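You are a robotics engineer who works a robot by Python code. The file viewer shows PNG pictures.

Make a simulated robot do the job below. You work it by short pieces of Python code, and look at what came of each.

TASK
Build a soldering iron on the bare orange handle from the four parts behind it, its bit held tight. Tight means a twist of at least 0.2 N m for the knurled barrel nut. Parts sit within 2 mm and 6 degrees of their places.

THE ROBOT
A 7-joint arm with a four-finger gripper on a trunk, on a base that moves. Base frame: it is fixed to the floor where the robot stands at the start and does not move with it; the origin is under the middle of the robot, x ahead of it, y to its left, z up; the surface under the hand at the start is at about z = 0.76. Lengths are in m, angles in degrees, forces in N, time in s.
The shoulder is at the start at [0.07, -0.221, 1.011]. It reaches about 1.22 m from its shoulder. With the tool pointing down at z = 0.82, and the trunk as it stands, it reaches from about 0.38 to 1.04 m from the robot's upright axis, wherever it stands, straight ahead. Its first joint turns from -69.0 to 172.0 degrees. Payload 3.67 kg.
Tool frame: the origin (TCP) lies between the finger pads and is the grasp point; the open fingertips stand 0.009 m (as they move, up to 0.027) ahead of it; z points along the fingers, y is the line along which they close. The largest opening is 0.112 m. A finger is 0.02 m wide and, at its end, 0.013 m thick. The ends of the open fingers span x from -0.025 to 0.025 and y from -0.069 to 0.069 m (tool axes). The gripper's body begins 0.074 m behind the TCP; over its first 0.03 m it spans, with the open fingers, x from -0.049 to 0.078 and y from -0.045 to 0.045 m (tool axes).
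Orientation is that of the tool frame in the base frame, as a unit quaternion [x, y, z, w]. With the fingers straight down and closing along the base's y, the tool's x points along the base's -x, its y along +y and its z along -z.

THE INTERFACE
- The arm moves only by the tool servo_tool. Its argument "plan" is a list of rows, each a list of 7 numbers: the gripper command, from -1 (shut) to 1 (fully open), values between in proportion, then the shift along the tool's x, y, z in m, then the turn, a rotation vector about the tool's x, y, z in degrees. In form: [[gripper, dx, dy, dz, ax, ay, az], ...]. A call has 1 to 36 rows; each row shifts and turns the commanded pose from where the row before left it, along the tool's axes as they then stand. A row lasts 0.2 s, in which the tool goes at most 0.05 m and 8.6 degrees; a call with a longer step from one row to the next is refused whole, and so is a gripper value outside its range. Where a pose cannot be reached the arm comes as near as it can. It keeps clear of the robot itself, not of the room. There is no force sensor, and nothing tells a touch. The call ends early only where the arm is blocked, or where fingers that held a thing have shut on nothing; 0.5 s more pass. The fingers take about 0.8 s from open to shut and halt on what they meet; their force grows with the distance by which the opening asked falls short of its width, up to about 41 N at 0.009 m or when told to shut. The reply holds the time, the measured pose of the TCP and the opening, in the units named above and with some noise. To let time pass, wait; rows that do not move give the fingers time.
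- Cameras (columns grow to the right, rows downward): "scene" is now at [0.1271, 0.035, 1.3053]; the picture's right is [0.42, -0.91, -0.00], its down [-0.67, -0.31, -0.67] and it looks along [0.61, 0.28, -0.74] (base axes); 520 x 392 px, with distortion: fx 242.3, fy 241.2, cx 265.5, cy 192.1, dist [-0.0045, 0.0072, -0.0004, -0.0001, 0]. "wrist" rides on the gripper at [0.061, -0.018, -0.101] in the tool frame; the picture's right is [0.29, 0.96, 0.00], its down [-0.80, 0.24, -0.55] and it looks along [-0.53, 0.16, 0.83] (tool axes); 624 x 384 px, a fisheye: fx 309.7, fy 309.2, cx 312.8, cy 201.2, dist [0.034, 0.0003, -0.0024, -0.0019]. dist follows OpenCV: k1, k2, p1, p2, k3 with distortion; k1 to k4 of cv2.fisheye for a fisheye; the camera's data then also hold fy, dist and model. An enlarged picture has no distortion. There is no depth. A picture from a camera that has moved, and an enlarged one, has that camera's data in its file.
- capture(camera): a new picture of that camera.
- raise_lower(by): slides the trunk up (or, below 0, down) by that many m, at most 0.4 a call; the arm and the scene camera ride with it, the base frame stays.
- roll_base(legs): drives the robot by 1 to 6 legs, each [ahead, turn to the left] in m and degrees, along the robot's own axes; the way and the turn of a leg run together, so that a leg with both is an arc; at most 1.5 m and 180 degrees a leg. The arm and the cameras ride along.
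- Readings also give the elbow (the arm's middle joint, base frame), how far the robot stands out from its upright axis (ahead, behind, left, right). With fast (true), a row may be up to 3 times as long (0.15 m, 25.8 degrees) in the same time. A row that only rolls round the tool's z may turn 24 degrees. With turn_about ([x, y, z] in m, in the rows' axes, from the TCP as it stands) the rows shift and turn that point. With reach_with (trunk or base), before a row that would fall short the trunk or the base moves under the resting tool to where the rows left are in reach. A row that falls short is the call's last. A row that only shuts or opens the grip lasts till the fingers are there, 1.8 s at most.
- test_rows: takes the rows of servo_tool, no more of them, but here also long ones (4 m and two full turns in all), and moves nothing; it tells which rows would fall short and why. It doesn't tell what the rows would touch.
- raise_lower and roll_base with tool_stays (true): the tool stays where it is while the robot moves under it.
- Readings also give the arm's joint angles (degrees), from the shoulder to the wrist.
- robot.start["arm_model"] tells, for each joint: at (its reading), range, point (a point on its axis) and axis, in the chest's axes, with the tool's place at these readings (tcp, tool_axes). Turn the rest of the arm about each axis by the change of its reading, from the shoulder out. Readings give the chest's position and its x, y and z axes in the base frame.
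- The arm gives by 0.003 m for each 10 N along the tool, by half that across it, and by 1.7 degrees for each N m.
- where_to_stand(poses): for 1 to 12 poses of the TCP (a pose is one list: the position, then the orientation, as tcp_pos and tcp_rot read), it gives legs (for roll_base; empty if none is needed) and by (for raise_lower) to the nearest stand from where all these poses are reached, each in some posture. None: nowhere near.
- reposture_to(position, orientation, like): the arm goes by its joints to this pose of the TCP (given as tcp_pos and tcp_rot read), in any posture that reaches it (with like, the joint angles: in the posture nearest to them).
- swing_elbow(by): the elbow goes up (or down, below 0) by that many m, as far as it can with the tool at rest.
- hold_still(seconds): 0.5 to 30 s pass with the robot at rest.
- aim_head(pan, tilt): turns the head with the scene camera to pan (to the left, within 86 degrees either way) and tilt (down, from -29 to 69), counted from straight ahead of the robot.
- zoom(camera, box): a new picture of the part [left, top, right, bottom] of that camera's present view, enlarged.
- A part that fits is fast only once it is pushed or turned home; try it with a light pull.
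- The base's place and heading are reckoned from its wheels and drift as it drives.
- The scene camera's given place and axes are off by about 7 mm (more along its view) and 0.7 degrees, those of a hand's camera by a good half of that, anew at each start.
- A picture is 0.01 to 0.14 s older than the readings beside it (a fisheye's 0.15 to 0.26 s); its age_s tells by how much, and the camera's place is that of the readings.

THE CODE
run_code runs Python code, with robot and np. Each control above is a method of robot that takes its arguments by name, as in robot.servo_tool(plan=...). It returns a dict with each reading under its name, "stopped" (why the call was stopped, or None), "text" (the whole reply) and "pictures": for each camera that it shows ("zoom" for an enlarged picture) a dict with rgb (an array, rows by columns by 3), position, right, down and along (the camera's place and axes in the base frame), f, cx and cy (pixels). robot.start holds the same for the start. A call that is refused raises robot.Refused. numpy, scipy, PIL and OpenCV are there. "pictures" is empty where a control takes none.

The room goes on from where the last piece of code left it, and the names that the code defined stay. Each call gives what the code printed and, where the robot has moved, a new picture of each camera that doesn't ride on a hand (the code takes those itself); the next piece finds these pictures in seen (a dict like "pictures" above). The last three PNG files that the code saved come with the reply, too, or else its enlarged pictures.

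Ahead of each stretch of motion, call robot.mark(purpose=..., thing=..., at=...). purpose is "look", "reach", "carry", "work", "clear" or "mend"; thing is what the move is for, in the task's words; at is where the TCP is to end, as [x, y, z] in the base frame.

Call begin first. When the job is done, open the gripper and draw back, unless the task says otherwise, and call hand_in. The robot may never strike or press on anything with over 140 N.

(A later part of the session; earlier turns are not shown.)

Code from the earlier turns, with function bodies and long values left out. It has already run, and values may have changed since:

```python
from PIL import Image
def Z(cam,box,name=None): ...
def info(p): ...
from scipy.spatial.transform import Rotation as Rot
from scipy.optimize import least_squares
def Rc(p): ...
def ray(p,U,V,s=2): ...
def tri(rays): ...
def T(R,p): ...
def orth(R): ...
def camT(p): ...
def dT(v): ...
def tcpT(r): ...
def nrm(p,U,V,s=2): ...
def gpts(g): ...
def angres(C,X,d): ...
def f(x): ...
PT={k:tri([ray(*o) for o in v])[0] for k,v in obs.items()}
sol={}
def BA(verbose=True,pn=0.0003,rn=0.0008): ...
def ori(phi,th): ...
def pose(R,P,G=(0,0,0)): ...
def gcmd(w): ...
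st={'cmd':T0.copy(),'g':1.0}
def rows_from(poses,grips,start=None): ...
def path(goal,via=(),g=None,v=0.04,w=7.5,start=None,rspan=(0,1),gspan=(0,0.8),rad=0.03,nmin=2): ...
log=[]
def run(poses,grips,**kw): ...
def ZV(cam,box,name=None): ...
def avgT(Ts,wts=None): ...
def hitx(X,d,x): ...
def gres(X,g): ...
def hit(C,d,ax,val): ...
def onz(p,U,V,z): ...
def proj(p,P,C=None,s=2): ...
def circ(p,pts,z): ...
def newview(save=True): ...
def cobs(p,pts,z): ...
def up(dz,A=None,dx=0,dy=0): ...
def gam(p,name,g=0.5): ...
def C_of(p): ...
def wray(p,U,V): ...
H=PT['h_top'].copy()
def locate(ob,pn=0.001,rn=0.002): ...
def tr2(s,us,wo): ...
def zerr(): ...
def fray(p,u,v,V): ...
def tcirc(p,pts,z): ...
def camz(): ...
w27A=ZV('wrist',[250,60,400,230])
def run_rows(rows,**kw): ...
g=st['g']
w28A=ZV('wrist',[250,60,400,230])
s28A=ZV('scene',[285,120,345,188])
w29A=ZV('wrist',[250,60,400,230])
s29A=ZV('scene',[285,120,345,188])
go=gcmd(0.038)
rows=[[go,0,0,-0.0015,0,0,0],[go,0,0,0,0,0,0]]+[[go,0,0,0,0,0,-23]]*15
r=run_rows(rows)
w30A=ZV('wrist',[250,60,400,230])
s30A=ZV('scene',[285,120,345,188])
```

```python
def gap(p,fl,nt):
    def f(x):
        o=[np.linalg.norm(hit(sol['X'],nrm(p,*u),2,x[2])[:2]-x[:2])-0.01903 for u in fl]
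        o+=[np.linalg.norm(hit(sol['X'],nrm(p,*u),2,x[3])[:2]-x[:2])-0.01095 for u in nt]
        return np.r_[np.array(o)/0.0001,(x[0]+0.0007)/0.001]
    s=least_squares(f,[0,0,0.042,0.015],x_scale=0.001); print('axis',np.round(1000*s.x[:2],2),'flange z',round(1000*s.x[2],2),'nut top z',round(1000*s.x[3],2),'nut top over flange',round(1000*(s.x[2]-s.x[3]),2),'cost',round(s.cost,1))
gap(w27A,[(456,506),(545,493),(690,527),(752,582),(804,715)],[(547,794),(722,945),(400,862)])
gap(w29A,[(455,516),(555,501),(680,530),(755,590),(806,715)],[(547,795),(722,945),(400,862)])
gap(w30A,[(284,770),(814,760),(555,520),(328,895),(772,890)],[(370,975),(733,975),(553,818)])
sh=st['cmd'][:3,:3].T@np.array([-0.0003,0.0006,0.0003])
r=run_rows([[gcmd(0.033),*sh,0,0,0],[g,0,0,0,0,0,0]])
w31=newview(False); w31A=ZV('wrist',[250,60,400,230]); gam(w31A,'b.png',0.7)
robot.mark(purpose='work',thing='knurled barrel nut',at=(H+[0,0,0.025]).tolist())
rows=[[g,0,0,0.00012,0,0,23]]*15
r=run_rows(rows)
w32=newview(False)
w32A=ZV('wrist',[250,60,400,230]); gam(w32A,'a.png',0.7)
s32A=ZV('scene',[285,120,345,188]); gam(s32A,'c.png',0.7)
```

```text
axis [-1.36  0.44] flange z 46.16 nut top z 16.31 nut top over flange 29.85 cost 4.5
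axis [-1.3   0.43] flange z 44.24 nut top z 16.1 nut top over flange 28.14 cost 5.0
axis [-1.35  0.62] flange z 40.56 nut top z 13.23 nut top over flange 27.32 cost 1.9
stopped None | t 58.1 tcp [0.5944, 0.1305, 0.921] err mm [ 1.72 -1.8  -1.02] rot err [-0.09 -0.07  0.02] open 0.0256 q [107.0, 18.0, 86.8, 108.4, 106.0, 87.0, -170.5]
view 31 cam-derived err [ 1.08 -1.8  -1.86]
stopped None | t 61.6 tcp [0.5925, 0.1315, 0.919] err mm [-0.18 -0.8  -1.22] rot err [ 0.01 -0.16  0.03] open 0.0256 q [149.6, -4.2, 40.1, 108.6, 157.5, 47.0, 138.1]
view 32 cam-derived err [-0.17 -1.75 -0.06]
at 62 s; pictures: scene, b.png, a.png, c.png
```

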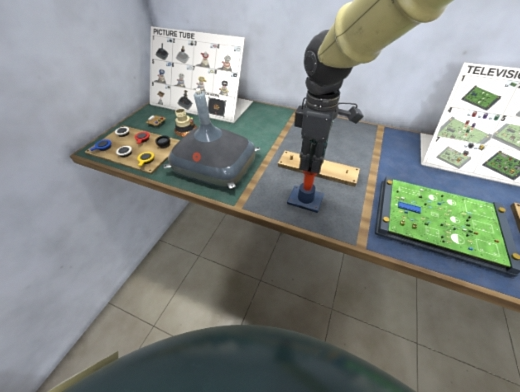

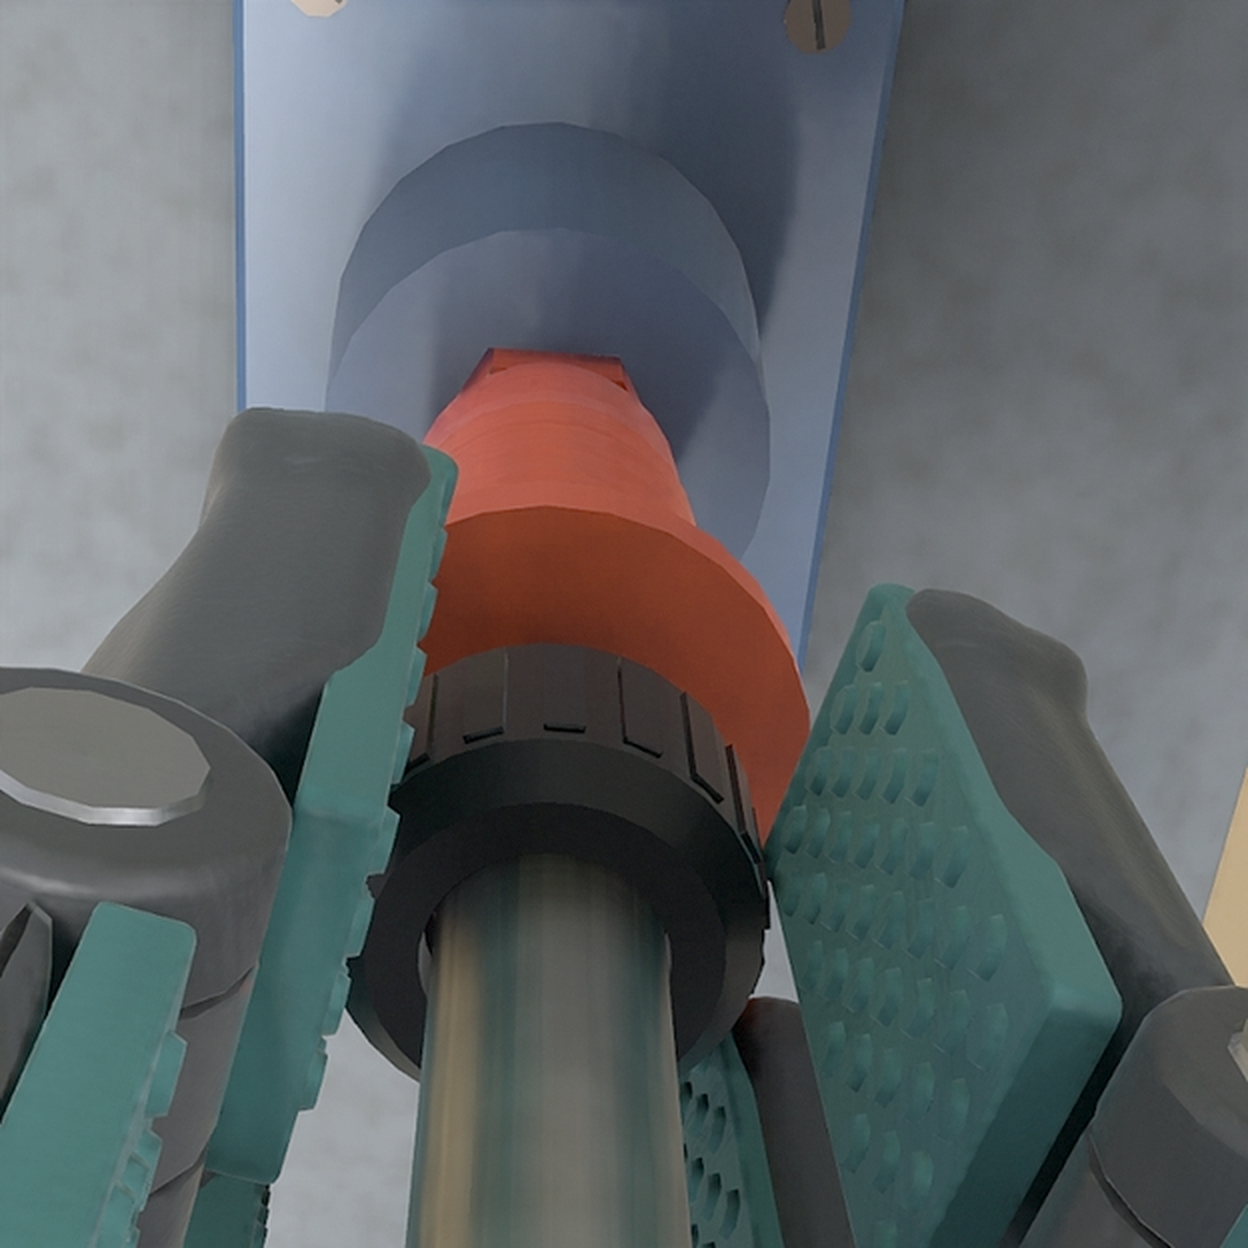

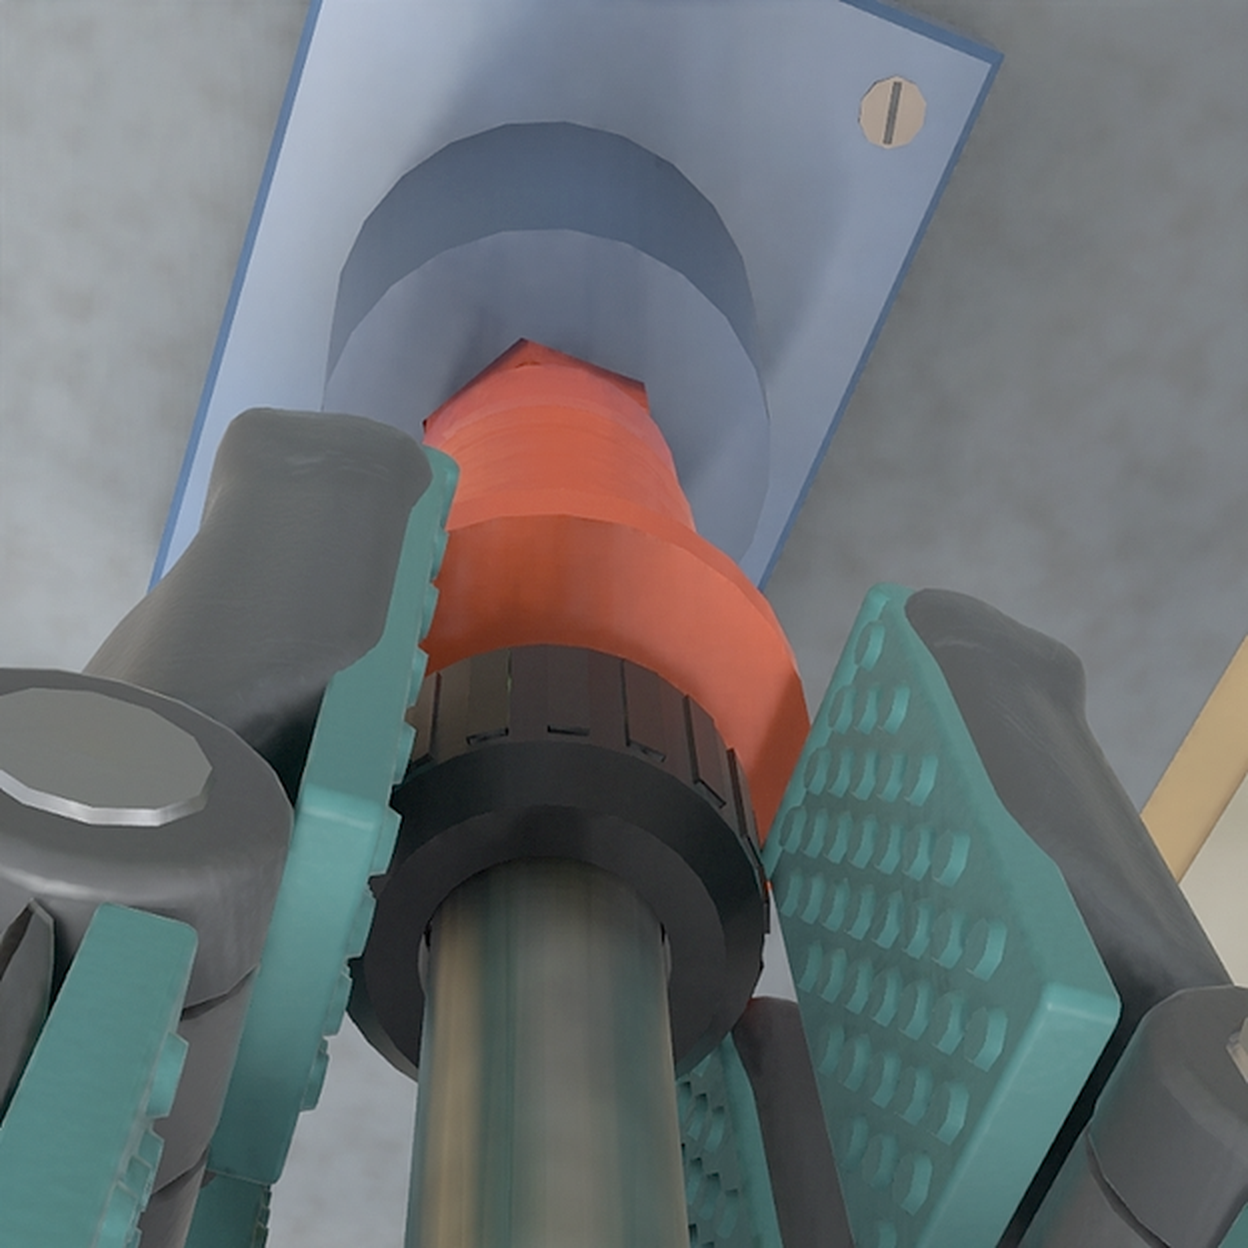

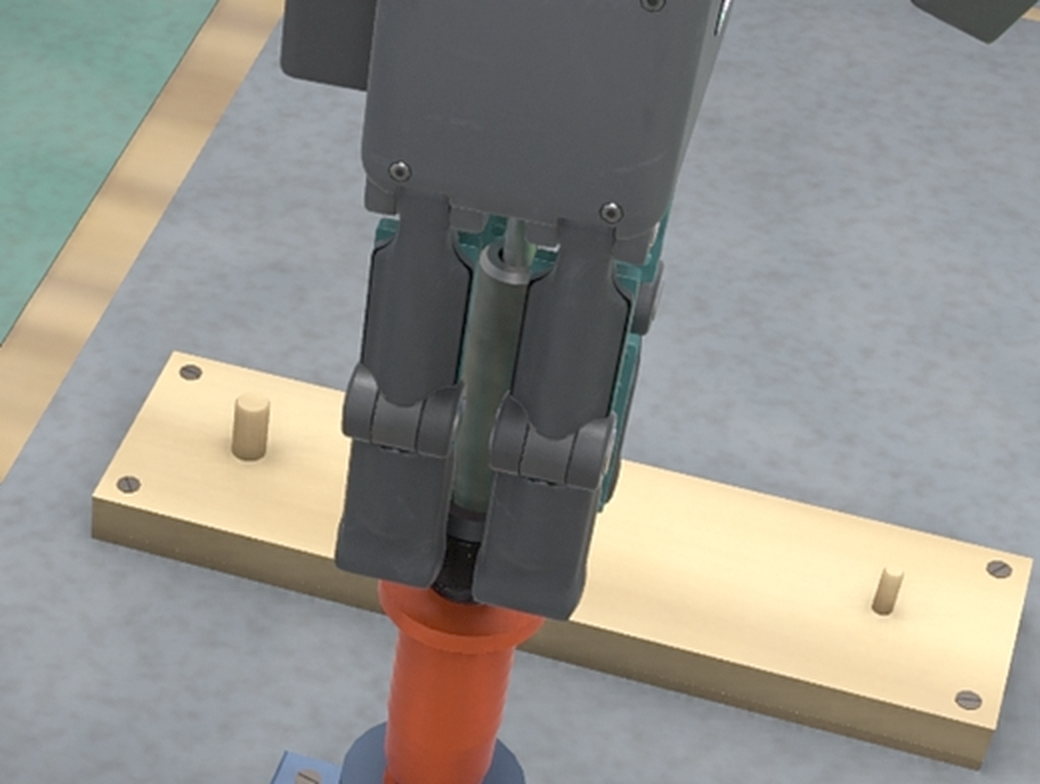

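```python
def pair(ps,name,box=(130,220,440,560),k=2):
    ims=[(255*(p['rgb'][box[1]:box[3],box[0]:box[2]]/255.)**0.65).astype(np.uint8) for p in ps]
    a=np.concatenate(ims,1); Image.fromarray(a).resize((a.shape[1]*k,a.shape[0]*k),Image.LANCZOS).save(name)
def back(rise,n=15):
    robot.mark(purpose='reach',thing='knurled barrel nut',at=up(rise)[:3,3].tolist())
    rows=[[go,0,0,0,0,0,0]]+[[go,0,0,-rise/n,0,0,-23] for i in range(n)]+[[g,0,0,0,0,0,0]]
    rows[-2][0]=gcmd(0.034); rows.insert(-1,[gcmd(0.031),0,0,0,0,0,0])
    return run_rows(rows)
def turn(n,a=23,gg=None):
    robot.mark(purpose='work',thing='knurled barrel nut',at=up(-0.0014*n*a/360)[:3,3].tolist())
    return run_rows([[g if gg is None else gg,0,0,0.0014*a/360,0,0,a]]*n)
def shot():
    newview(False); return ZV('wrist',[250,60,400,230])
back(0.001); p0=shot(); gam(p0,'b.png',0.7)
r=turn(15); p1=shot(); gam(p1,'a.png',0.7)
s=ZV('scene',[285,120,345,188]); gam(s,'c.png',0.7)
```

```text
stopped None | t 66.2 tcp [0.594, 0.1313, 0.9206] err mm [ 1.32 -1.   -0.62] rot err [-0.35 -0.29  0.18] open 0.0256 q [106.8, 17.9, 87.1, 108.5, 105.6, 87.5, -170.4]
view 33 cam-derived err [ 1.19 -1.45  0.74]
stopped None | t 69.7 tcp [0.594, 0.1296, 0.919] err mm [ 1.32 -2.7  -0.88] rot err [ 0.16  0.01 -0.06] open 0.0255 q [148.9, -3.4, 40.8, 108.6, 156.2, 47.5, 139.3]
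view 34 cam-derived err [-0.15 -1.9  -0.65]
at 70 s; pictures: scene, b.png, a.png, c.png
```

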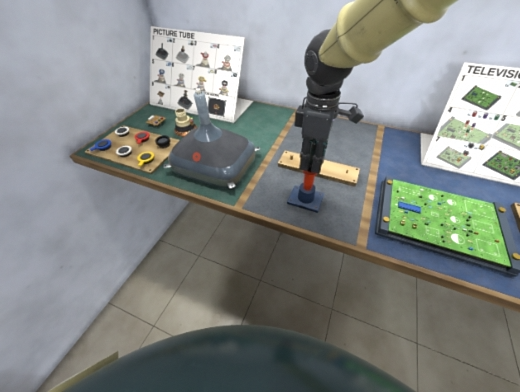

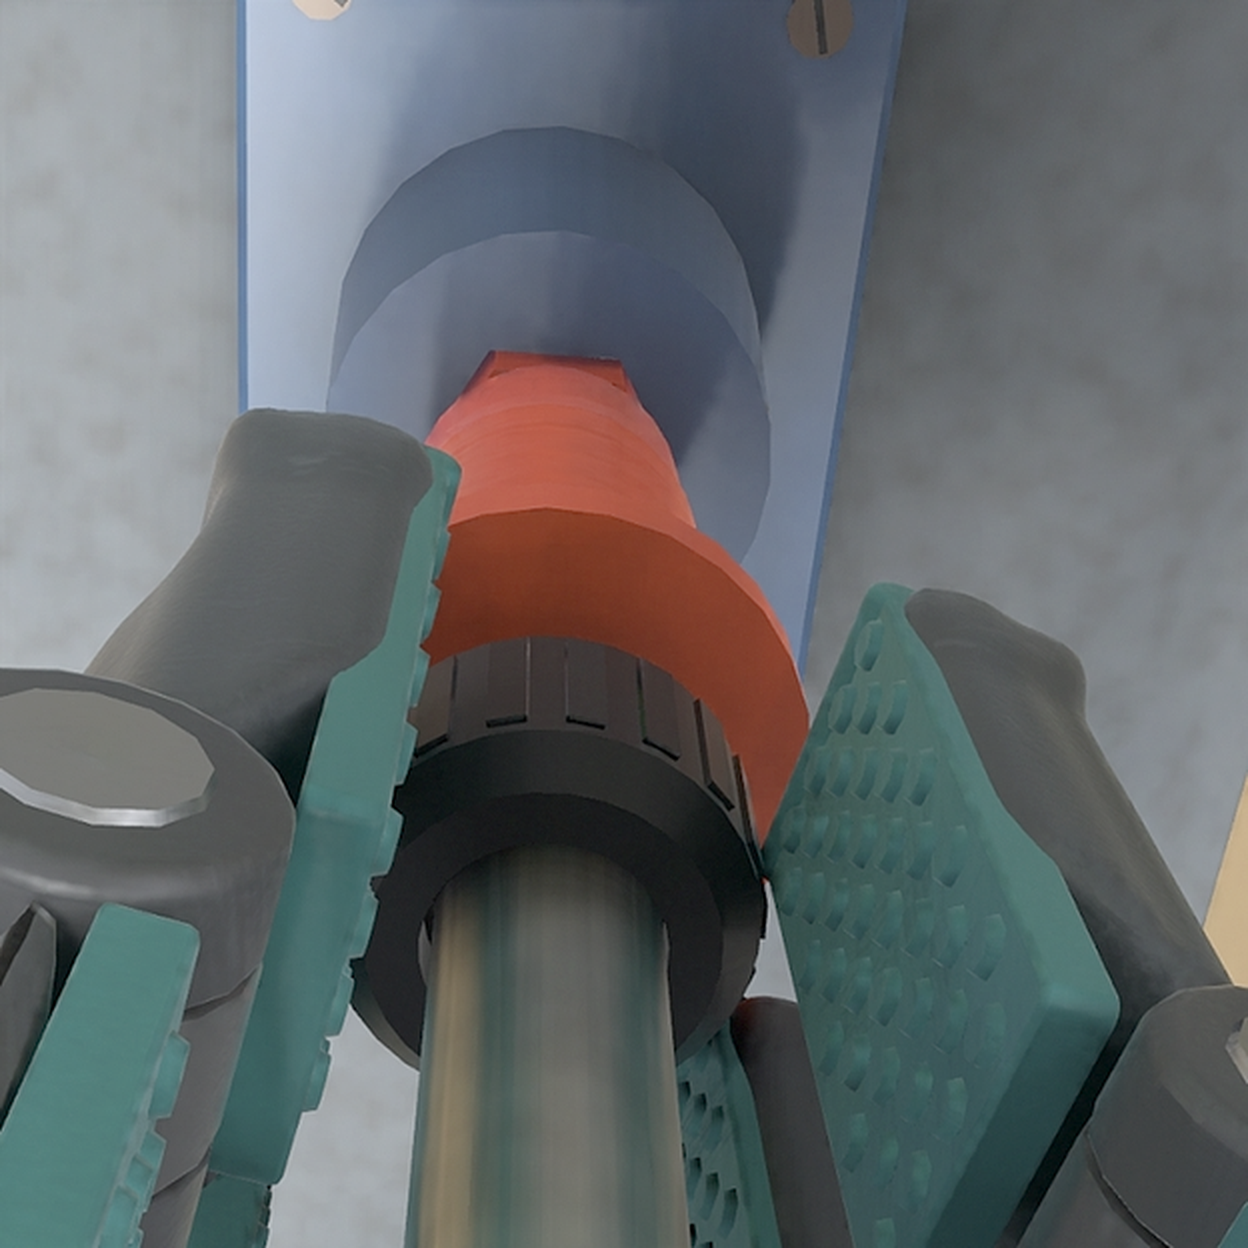

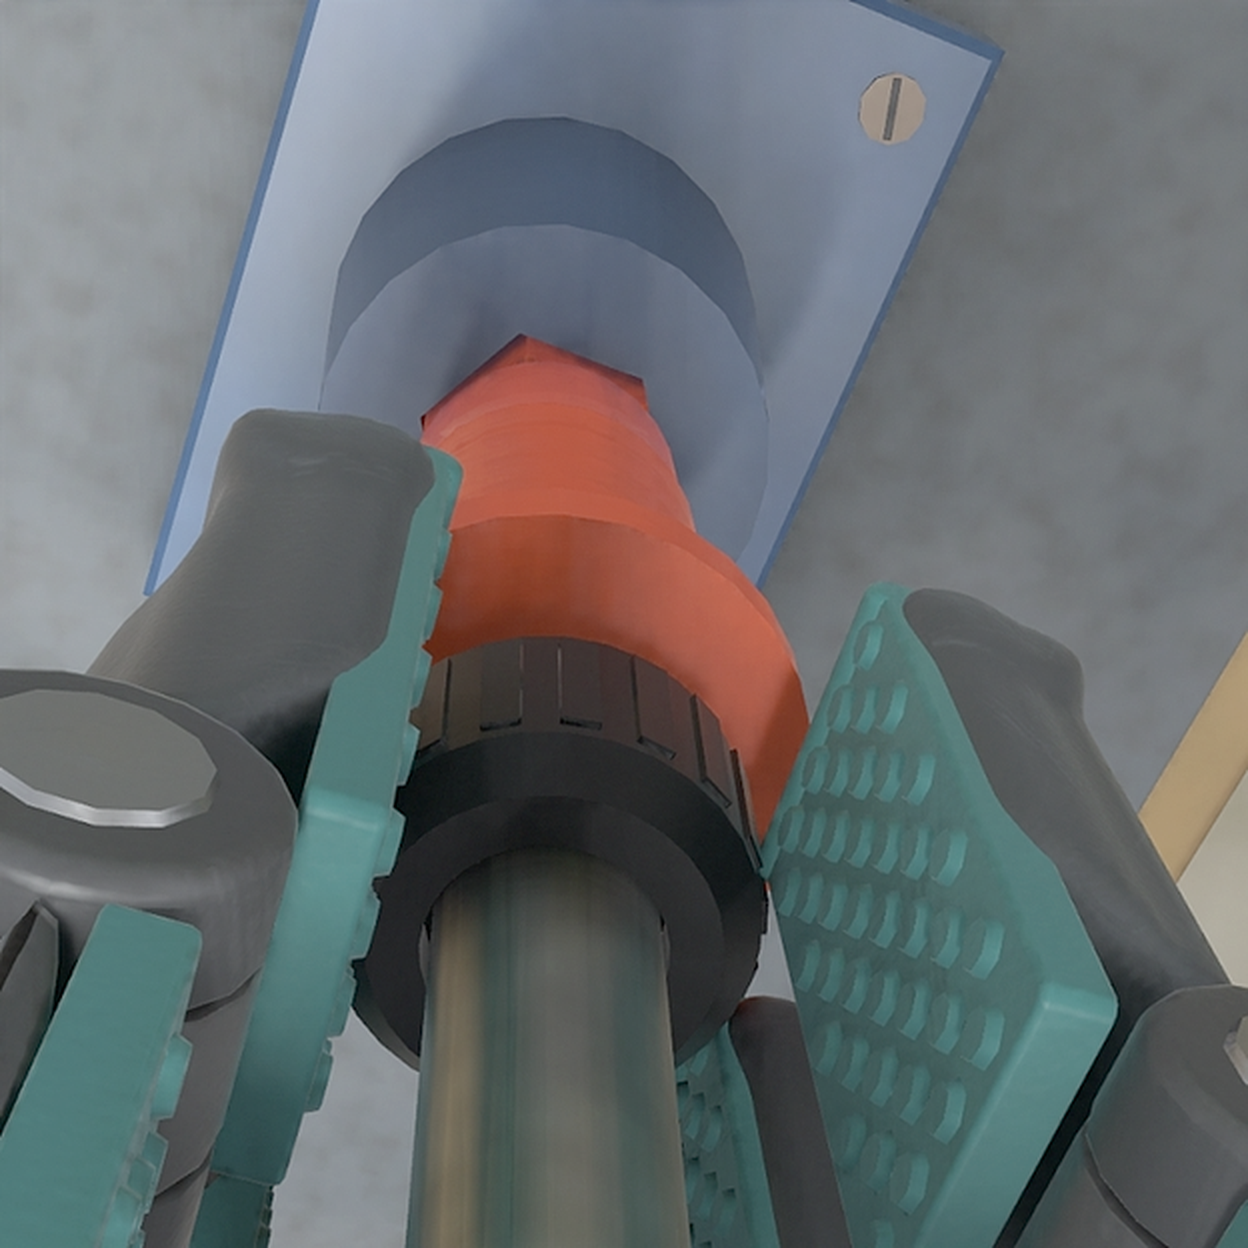

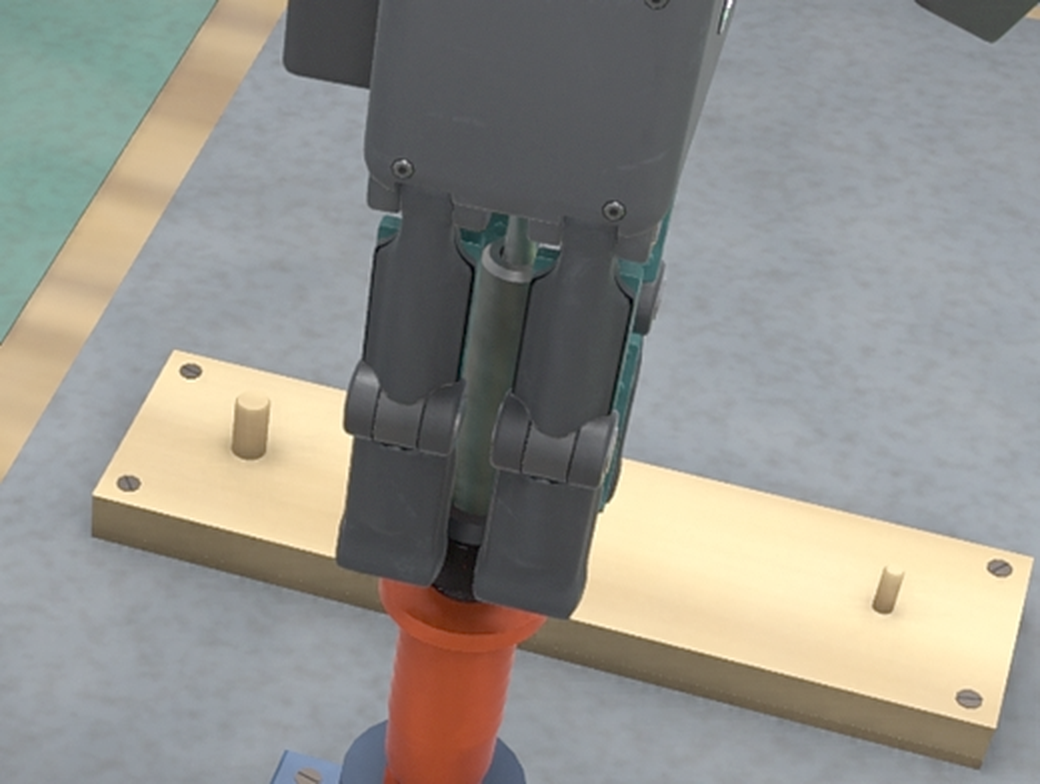

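```python
from scipy.ndimage import map_coordinates, gaussian_filter1d
def edge(p,U,V0,w=9,mode='col'):
    a=p['rgb'].astype(float); Vs=np.arange(V0-w-6,V0+w+6,0.5)
    prof=np.mean([[map_coordinates(a[:,:,c],[(Vs+0.5)/2-0.5,np.full_like(Vs,(U+du+0.5)/2-0.5)],order=1) for c in range(3)] for du in (-2,0,2)],0)
    gr=np.linalg.norm(gaussian_filter1d(prof,2.5,axis=1,order=1),axis=0); gr[:12]=0; gr[-12:]=0
    return Vs[np.argmax(gr)]
def nutgap(p,vf,vn,ax=(-0.0008,0.0002)):
    out=[]
    for v0,rad,Rpx in ((vf,0.01895,290),(vn,0.0138,225)):
        zs=[]
        for U in range(480,621,10):
            V=edge(p,U,v0+(U-549)**2/(2*Rpx))
            zz=np.linspace(0.015,0.06,451); d=sol['X'][:3,:3]@nrm(p,U,V); o=sol['X'][:3,3]
            Q=o+np.outer((zz-o[2])/d[2],d); rr=np.linalg.norm(Q[:,:2]-ax,axis=1)
            k=np.argmax(rr<rad); zs.append(zz[k])
        out.append(1000*np.mean(zs))
    return np.round(out,2),round(out[0]-out[1],2)
w33A,w34A=p0,p1
for nm,p,vf,vn in [('28',w28A,496,637),('29',w29A,501,637),('31',w31A,506,644),('32',w32A,514,644),('33',w33A,508,637),('34',w34A,515,637)]: print(nm,nutgap(p,vf,vn))
```

```text
28 (array([43.55, 32.11]), np.float64(11.44))
29 (array([42.65, 31.76]), np.float64(10.89))
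31 (array([41.55, 30.69]), np.float64(10.85))
32 (array([40.07, 30.54]), np.float64(9.53))
33 (array([41.19, 31.85]), np.float64(9.34))
34 (array([40.03, 31.87]), np.float64(8.16))
at 70 s; pictures: none, as the robot has not moved
```

```python
back(0.001); p0=shot()
r=turn(15); p1=shot(); gam(p1,'a.png',0.7)
pair([p0,p1],'b.png')
print(nutgap(p0,510,630),nutgap(p1,517,630))
```

```text
stopped None | t 74.5 tcp [0.5946, 0.1309, 0.9215] err mm [ 1.92 -1.4   0.62] rot err [0.09 0.07 0.18] open 0.0255 q [106.3, 18.2, 87.6, 108.5, 105.6, 87.6, -170.5]
view 35 cam-derived err [ 1.54 -1.77  1.44]
stopped None | t 78.5 tcp [0.593, 0.1314, 0.9208] err mm [ 0.32 -0.9   1.26] rot err [0.08 0.08 0.11] open 0.0255 q [147.9, -2.4, 41.9, 108.5, 154.0, 48.3, 141.0]
view 36 cam-derived err [-1.08  0.2   1.11]
(array([42.12, 34.05]), np.float64(8.07)) (array([40.73, 34.05]), np.float64(6.69))
at 79 s; pictures: scene, a.png, b.png
```

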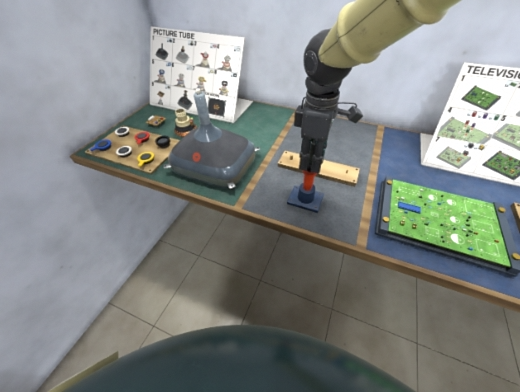

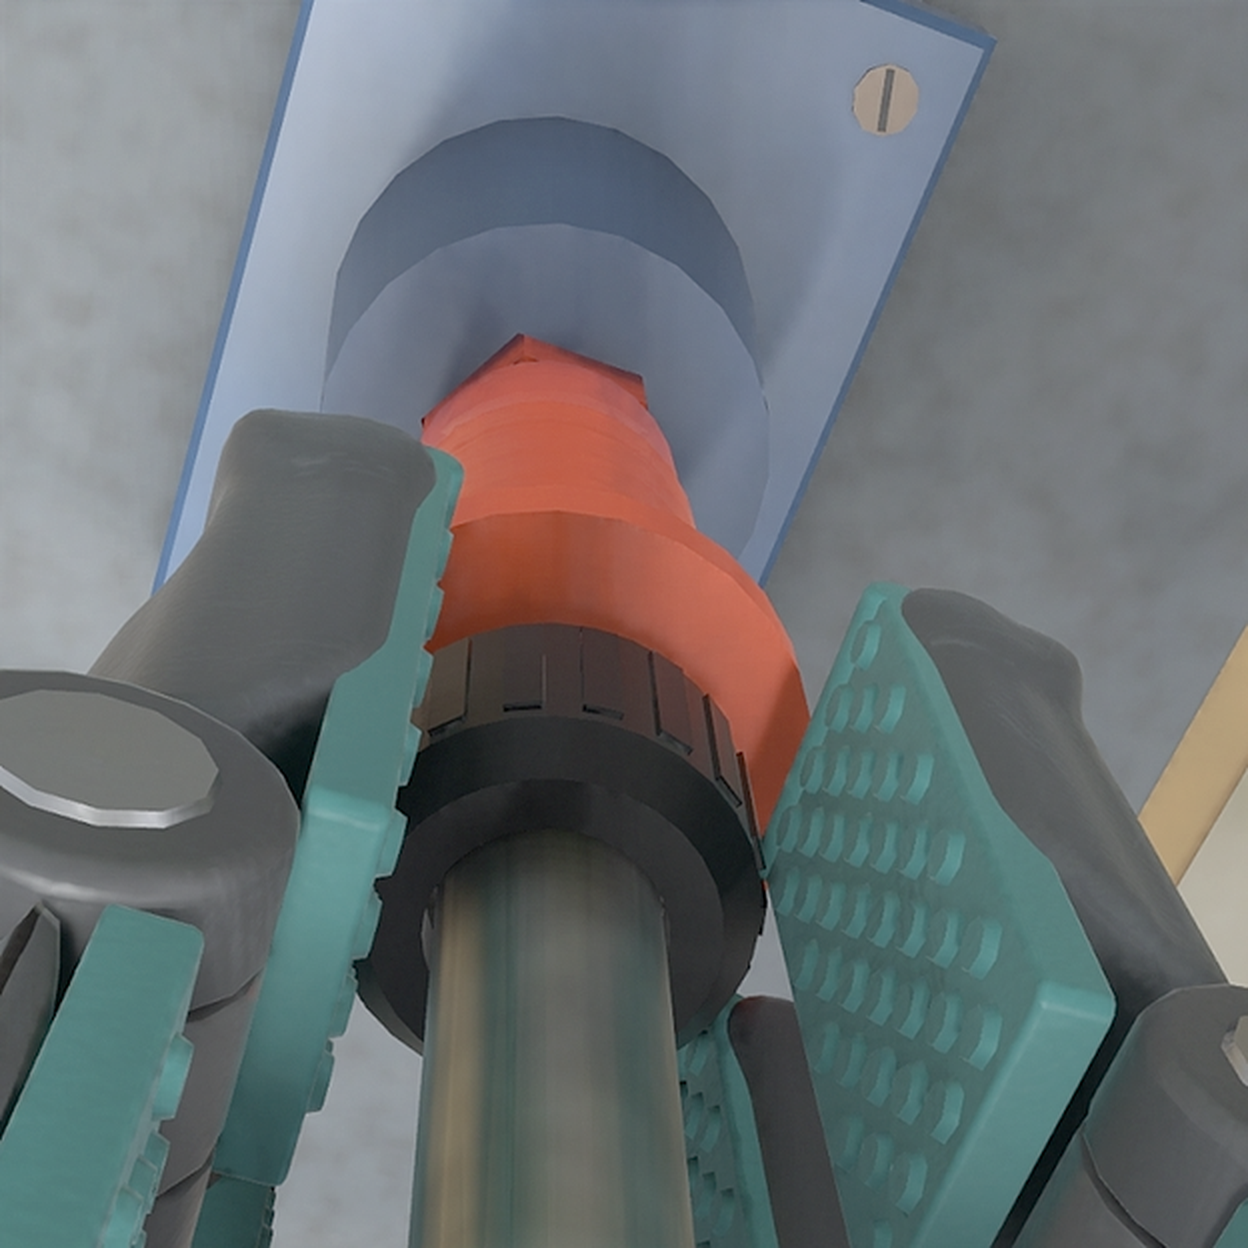

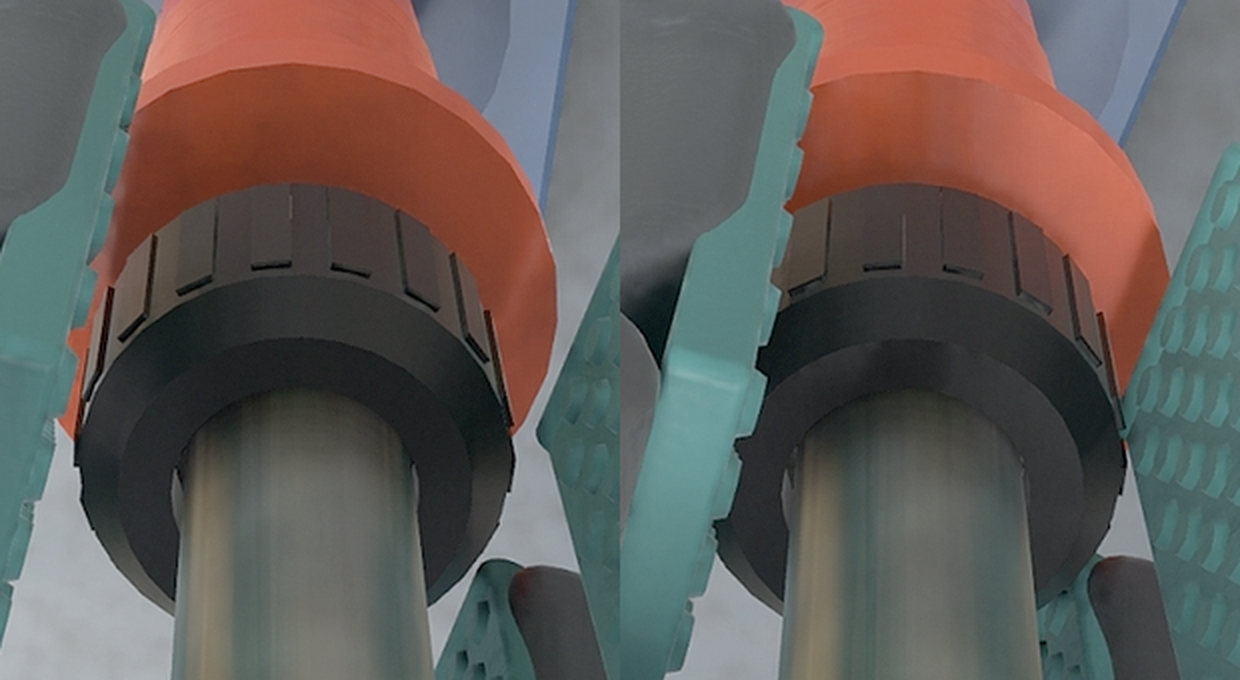

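```python
back(0.0004); p0=shot()
r=turn(9); p1=shot(); gam(p1,'a.png',0.7)
pair([p0,p1],'b.png')
print(nutgap(p0,513,625),nutgap(p1,518,625))
```

```text
stopped None | t 83.9 tcp [0.5934, 0.1321, 0.9211] err mm [ 0.72 -0.2   1.16] rot err [ 0.07 -0.09  0.02] open 0.0259 q [106.0, 18.0, 87.9, 108.5, 105.3, 88.0, -170.1]
view 37 cam-derived err [ 1.06 -1.53  1.94]
stopped None | t 86.1 tcp [0.593, 0.1312, 0.9188] err mm [ 0.32 -1.1  -0.33] rot err [ 0.15 -0.05 -0.02] open 0.0251 q [126.4, 13.5, 65.8, 108.6, 121.3, 67.8, 28.0]
view 38 cam-derived err [-0.77 -0.19 -0.85]
(array([39.95, 33.4 ]), np.float64(6.55)) (array([37.71, 33.13]), np.float64(4.59))
at 86 s; pictures: scene, a.png, b.png
```

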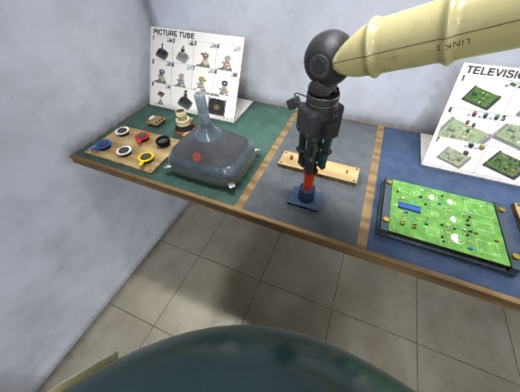

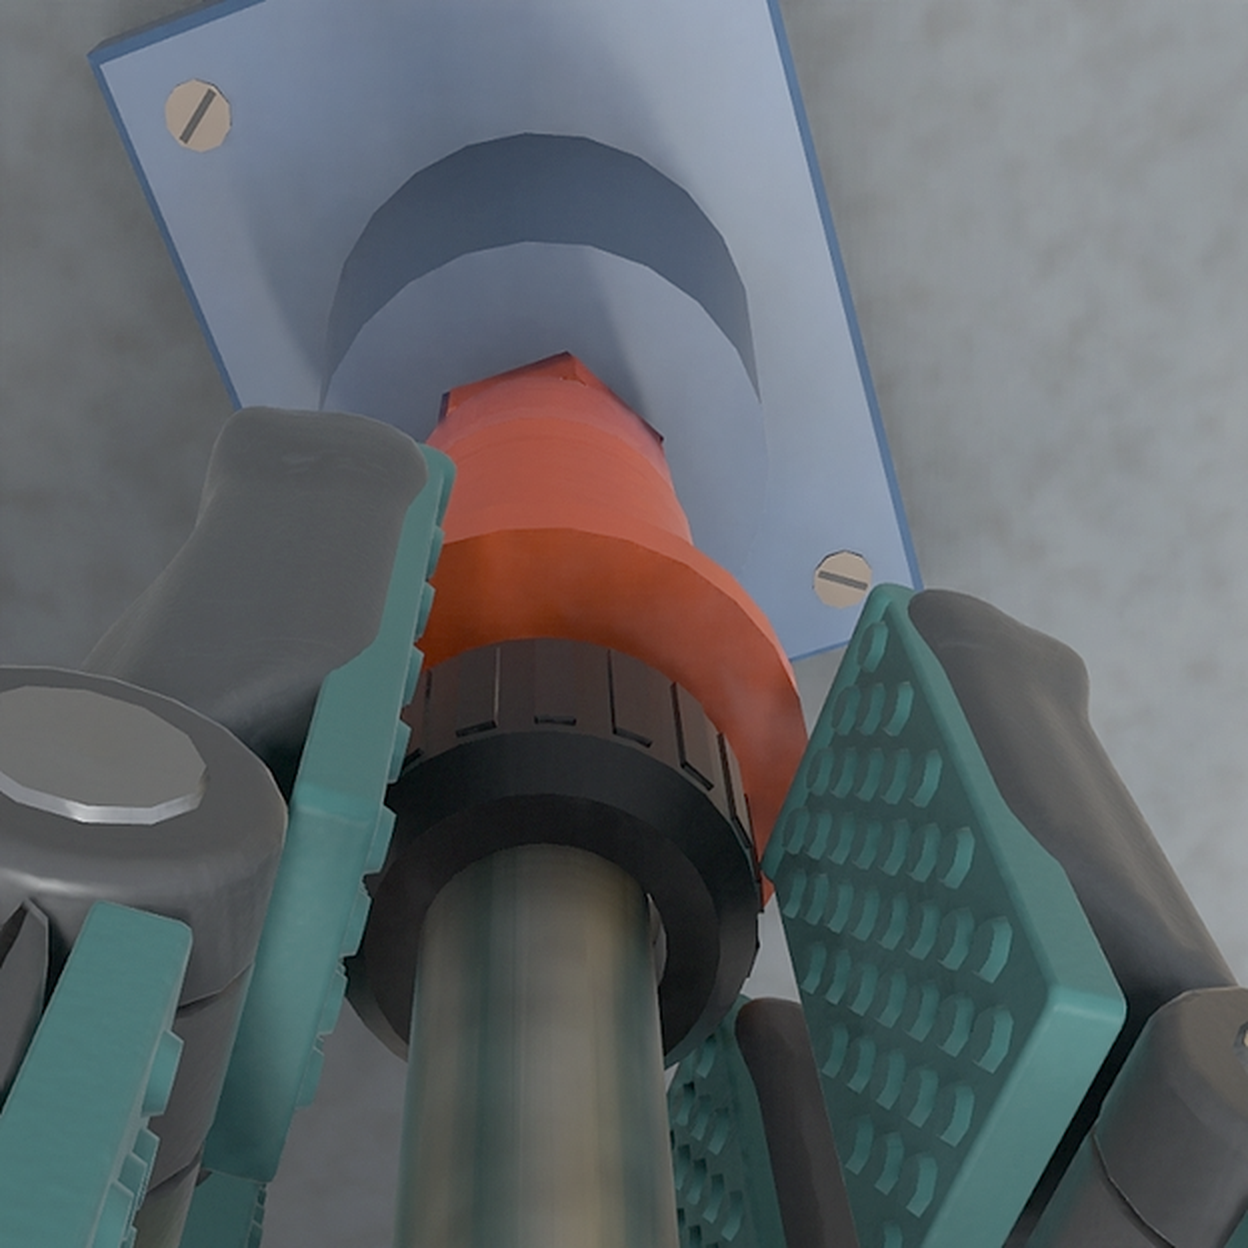

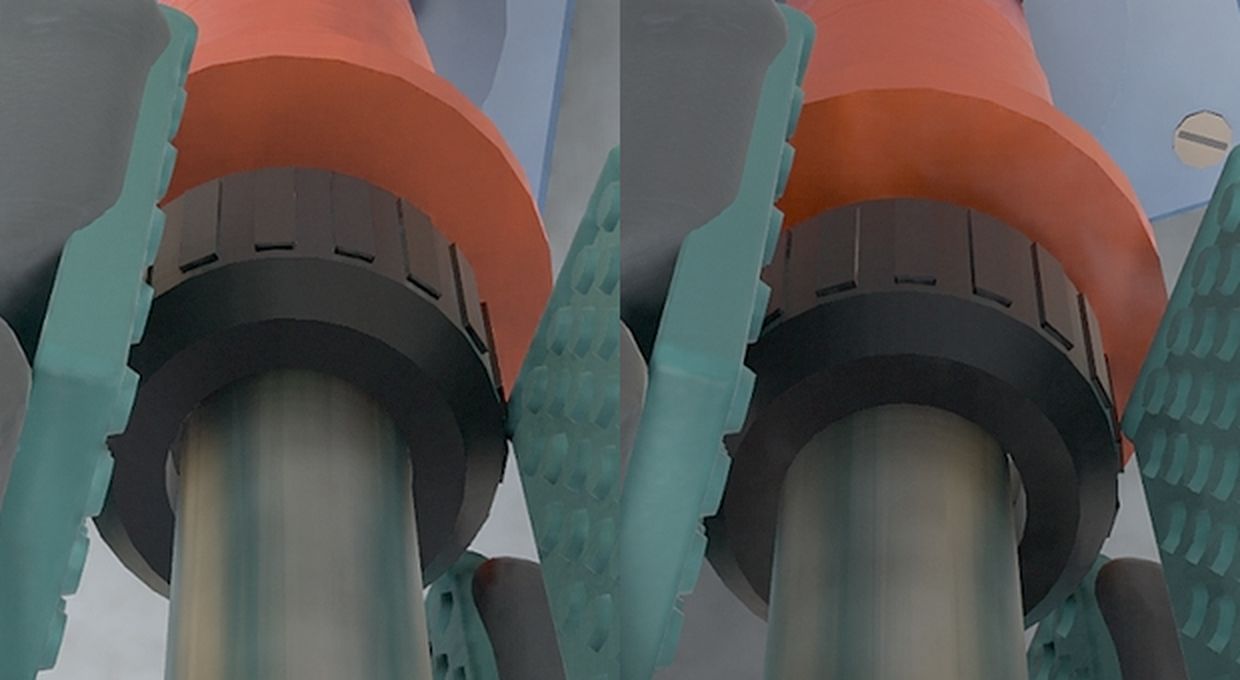

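```python
w37A,w38A=p0,p1
print(nutgap(p0,496,607),nutgap(p1,528,638))
p2=shot(); print(nutgap(p2,528,638))
V=locate([(PT['b_nl'],(p2,198,116)),(PT['b_fr'],(p2,843,580))],rn=0.003)
w=robot.capture(camera='wrist')['pictures']['wrist']; Image.fromarray(w['rgb']).resize((1248,768),Image.LANCZOS).save('w.png')
s=ZV('scene',[285,135,340,195]); gam(s,'c.png',0.7)
print(st['r']['text'])
```

```text
(array([43.69, 36.84]), np.float64(6.85)) (array([37.5 , 31.56]), np.float64(5.94))
view 39 cam-derived err [-0.77 -0.19 -0.85]
(array([37.49, 31.57]), np.float64(5.92))
locate cost 175.9 actual-cmd mm [ 1.28 -0.58 -0.34] [0.48 0.22 2.45]
clock: 86.1
tcp_pos: [0.593, 0.1312, 0.9188]
tcp_rot: [0.895, 0.446, 0.001, -0.001]
opening: 0.0251
joint angles: [126.4, 13.5, 65.8, 108.6, 121.3, 67.8, 28.0]
elbow: [0.4945, -0.3074, 1.3045]
joints allow a turn about the tool's z of: [170.0, -210.0]
trunk travel left (down, up): [-0.459, 0.381]
robot x, y, heading: [-0.0006, -0.0001, -0.0]
stands out: [0.644, 0.28, 0.3, 0.39]
chest position: [0.0011, 0.0001, 1.0107]
chest axes: [[1.0, 0.0, 0.0], [0.0, 1.0, 0.0003], [0.0, -0.0003, 1.0]]
head pan, tilt: [24.7, 47.8]
at 86 s; pictures: w.png, c.png
```

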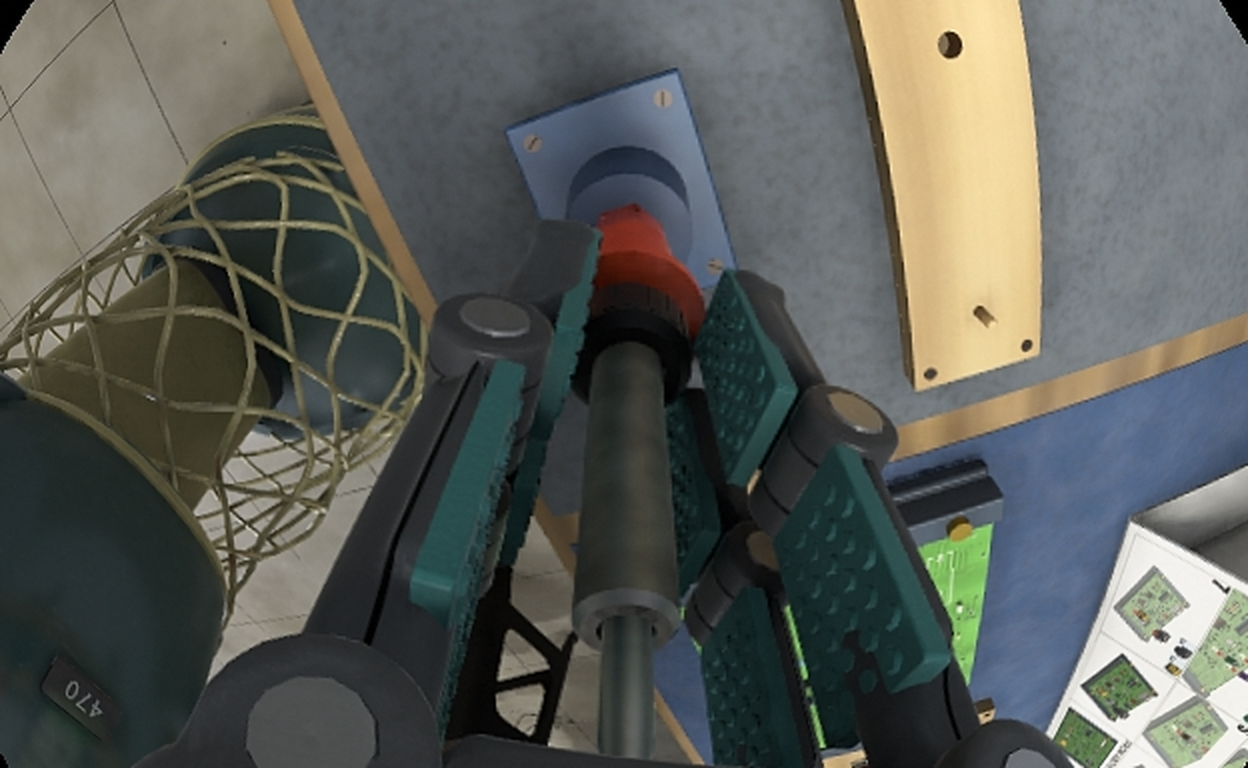

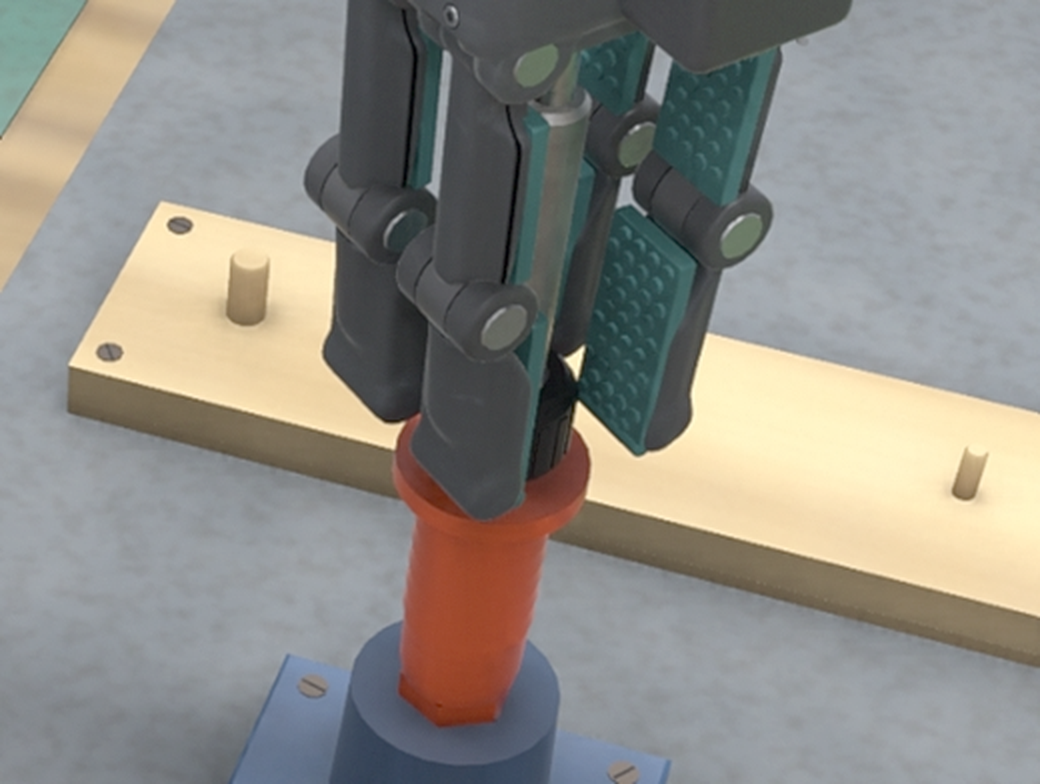

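```python
def hold(t=0.5):
    r=robot.hold_still(seconds=t); M=tcpT(r); st['meas']=M; cur=st['cmd']
    print('hold t',r['clock'],'err mm',np.round(1000*(M[:3,3]-cur[:3,3]),2),'rot err',np.round(np.degrees(Rot.from_matrix(M[:3,:3]@cur[:3,:3].T).as_rotvec()),2),'open',r['opening'],'q',r['joint angles']); return r
hold(); p2=shot(); gam(p2,'a.png',0.7)
```

```text
hold t 86.6 err mm [ 0.42 -1.1  -0.33] rot err [0.05 0.15 0.23] open 0.0251 q [126.3, 13.5, 65.8, 108.5, 121.3, 67.9, 27.9]
view 40 cam-derived err [-0.64 -0.15 -0.9 ]
at 87 s; pictures: scene, a.png
```

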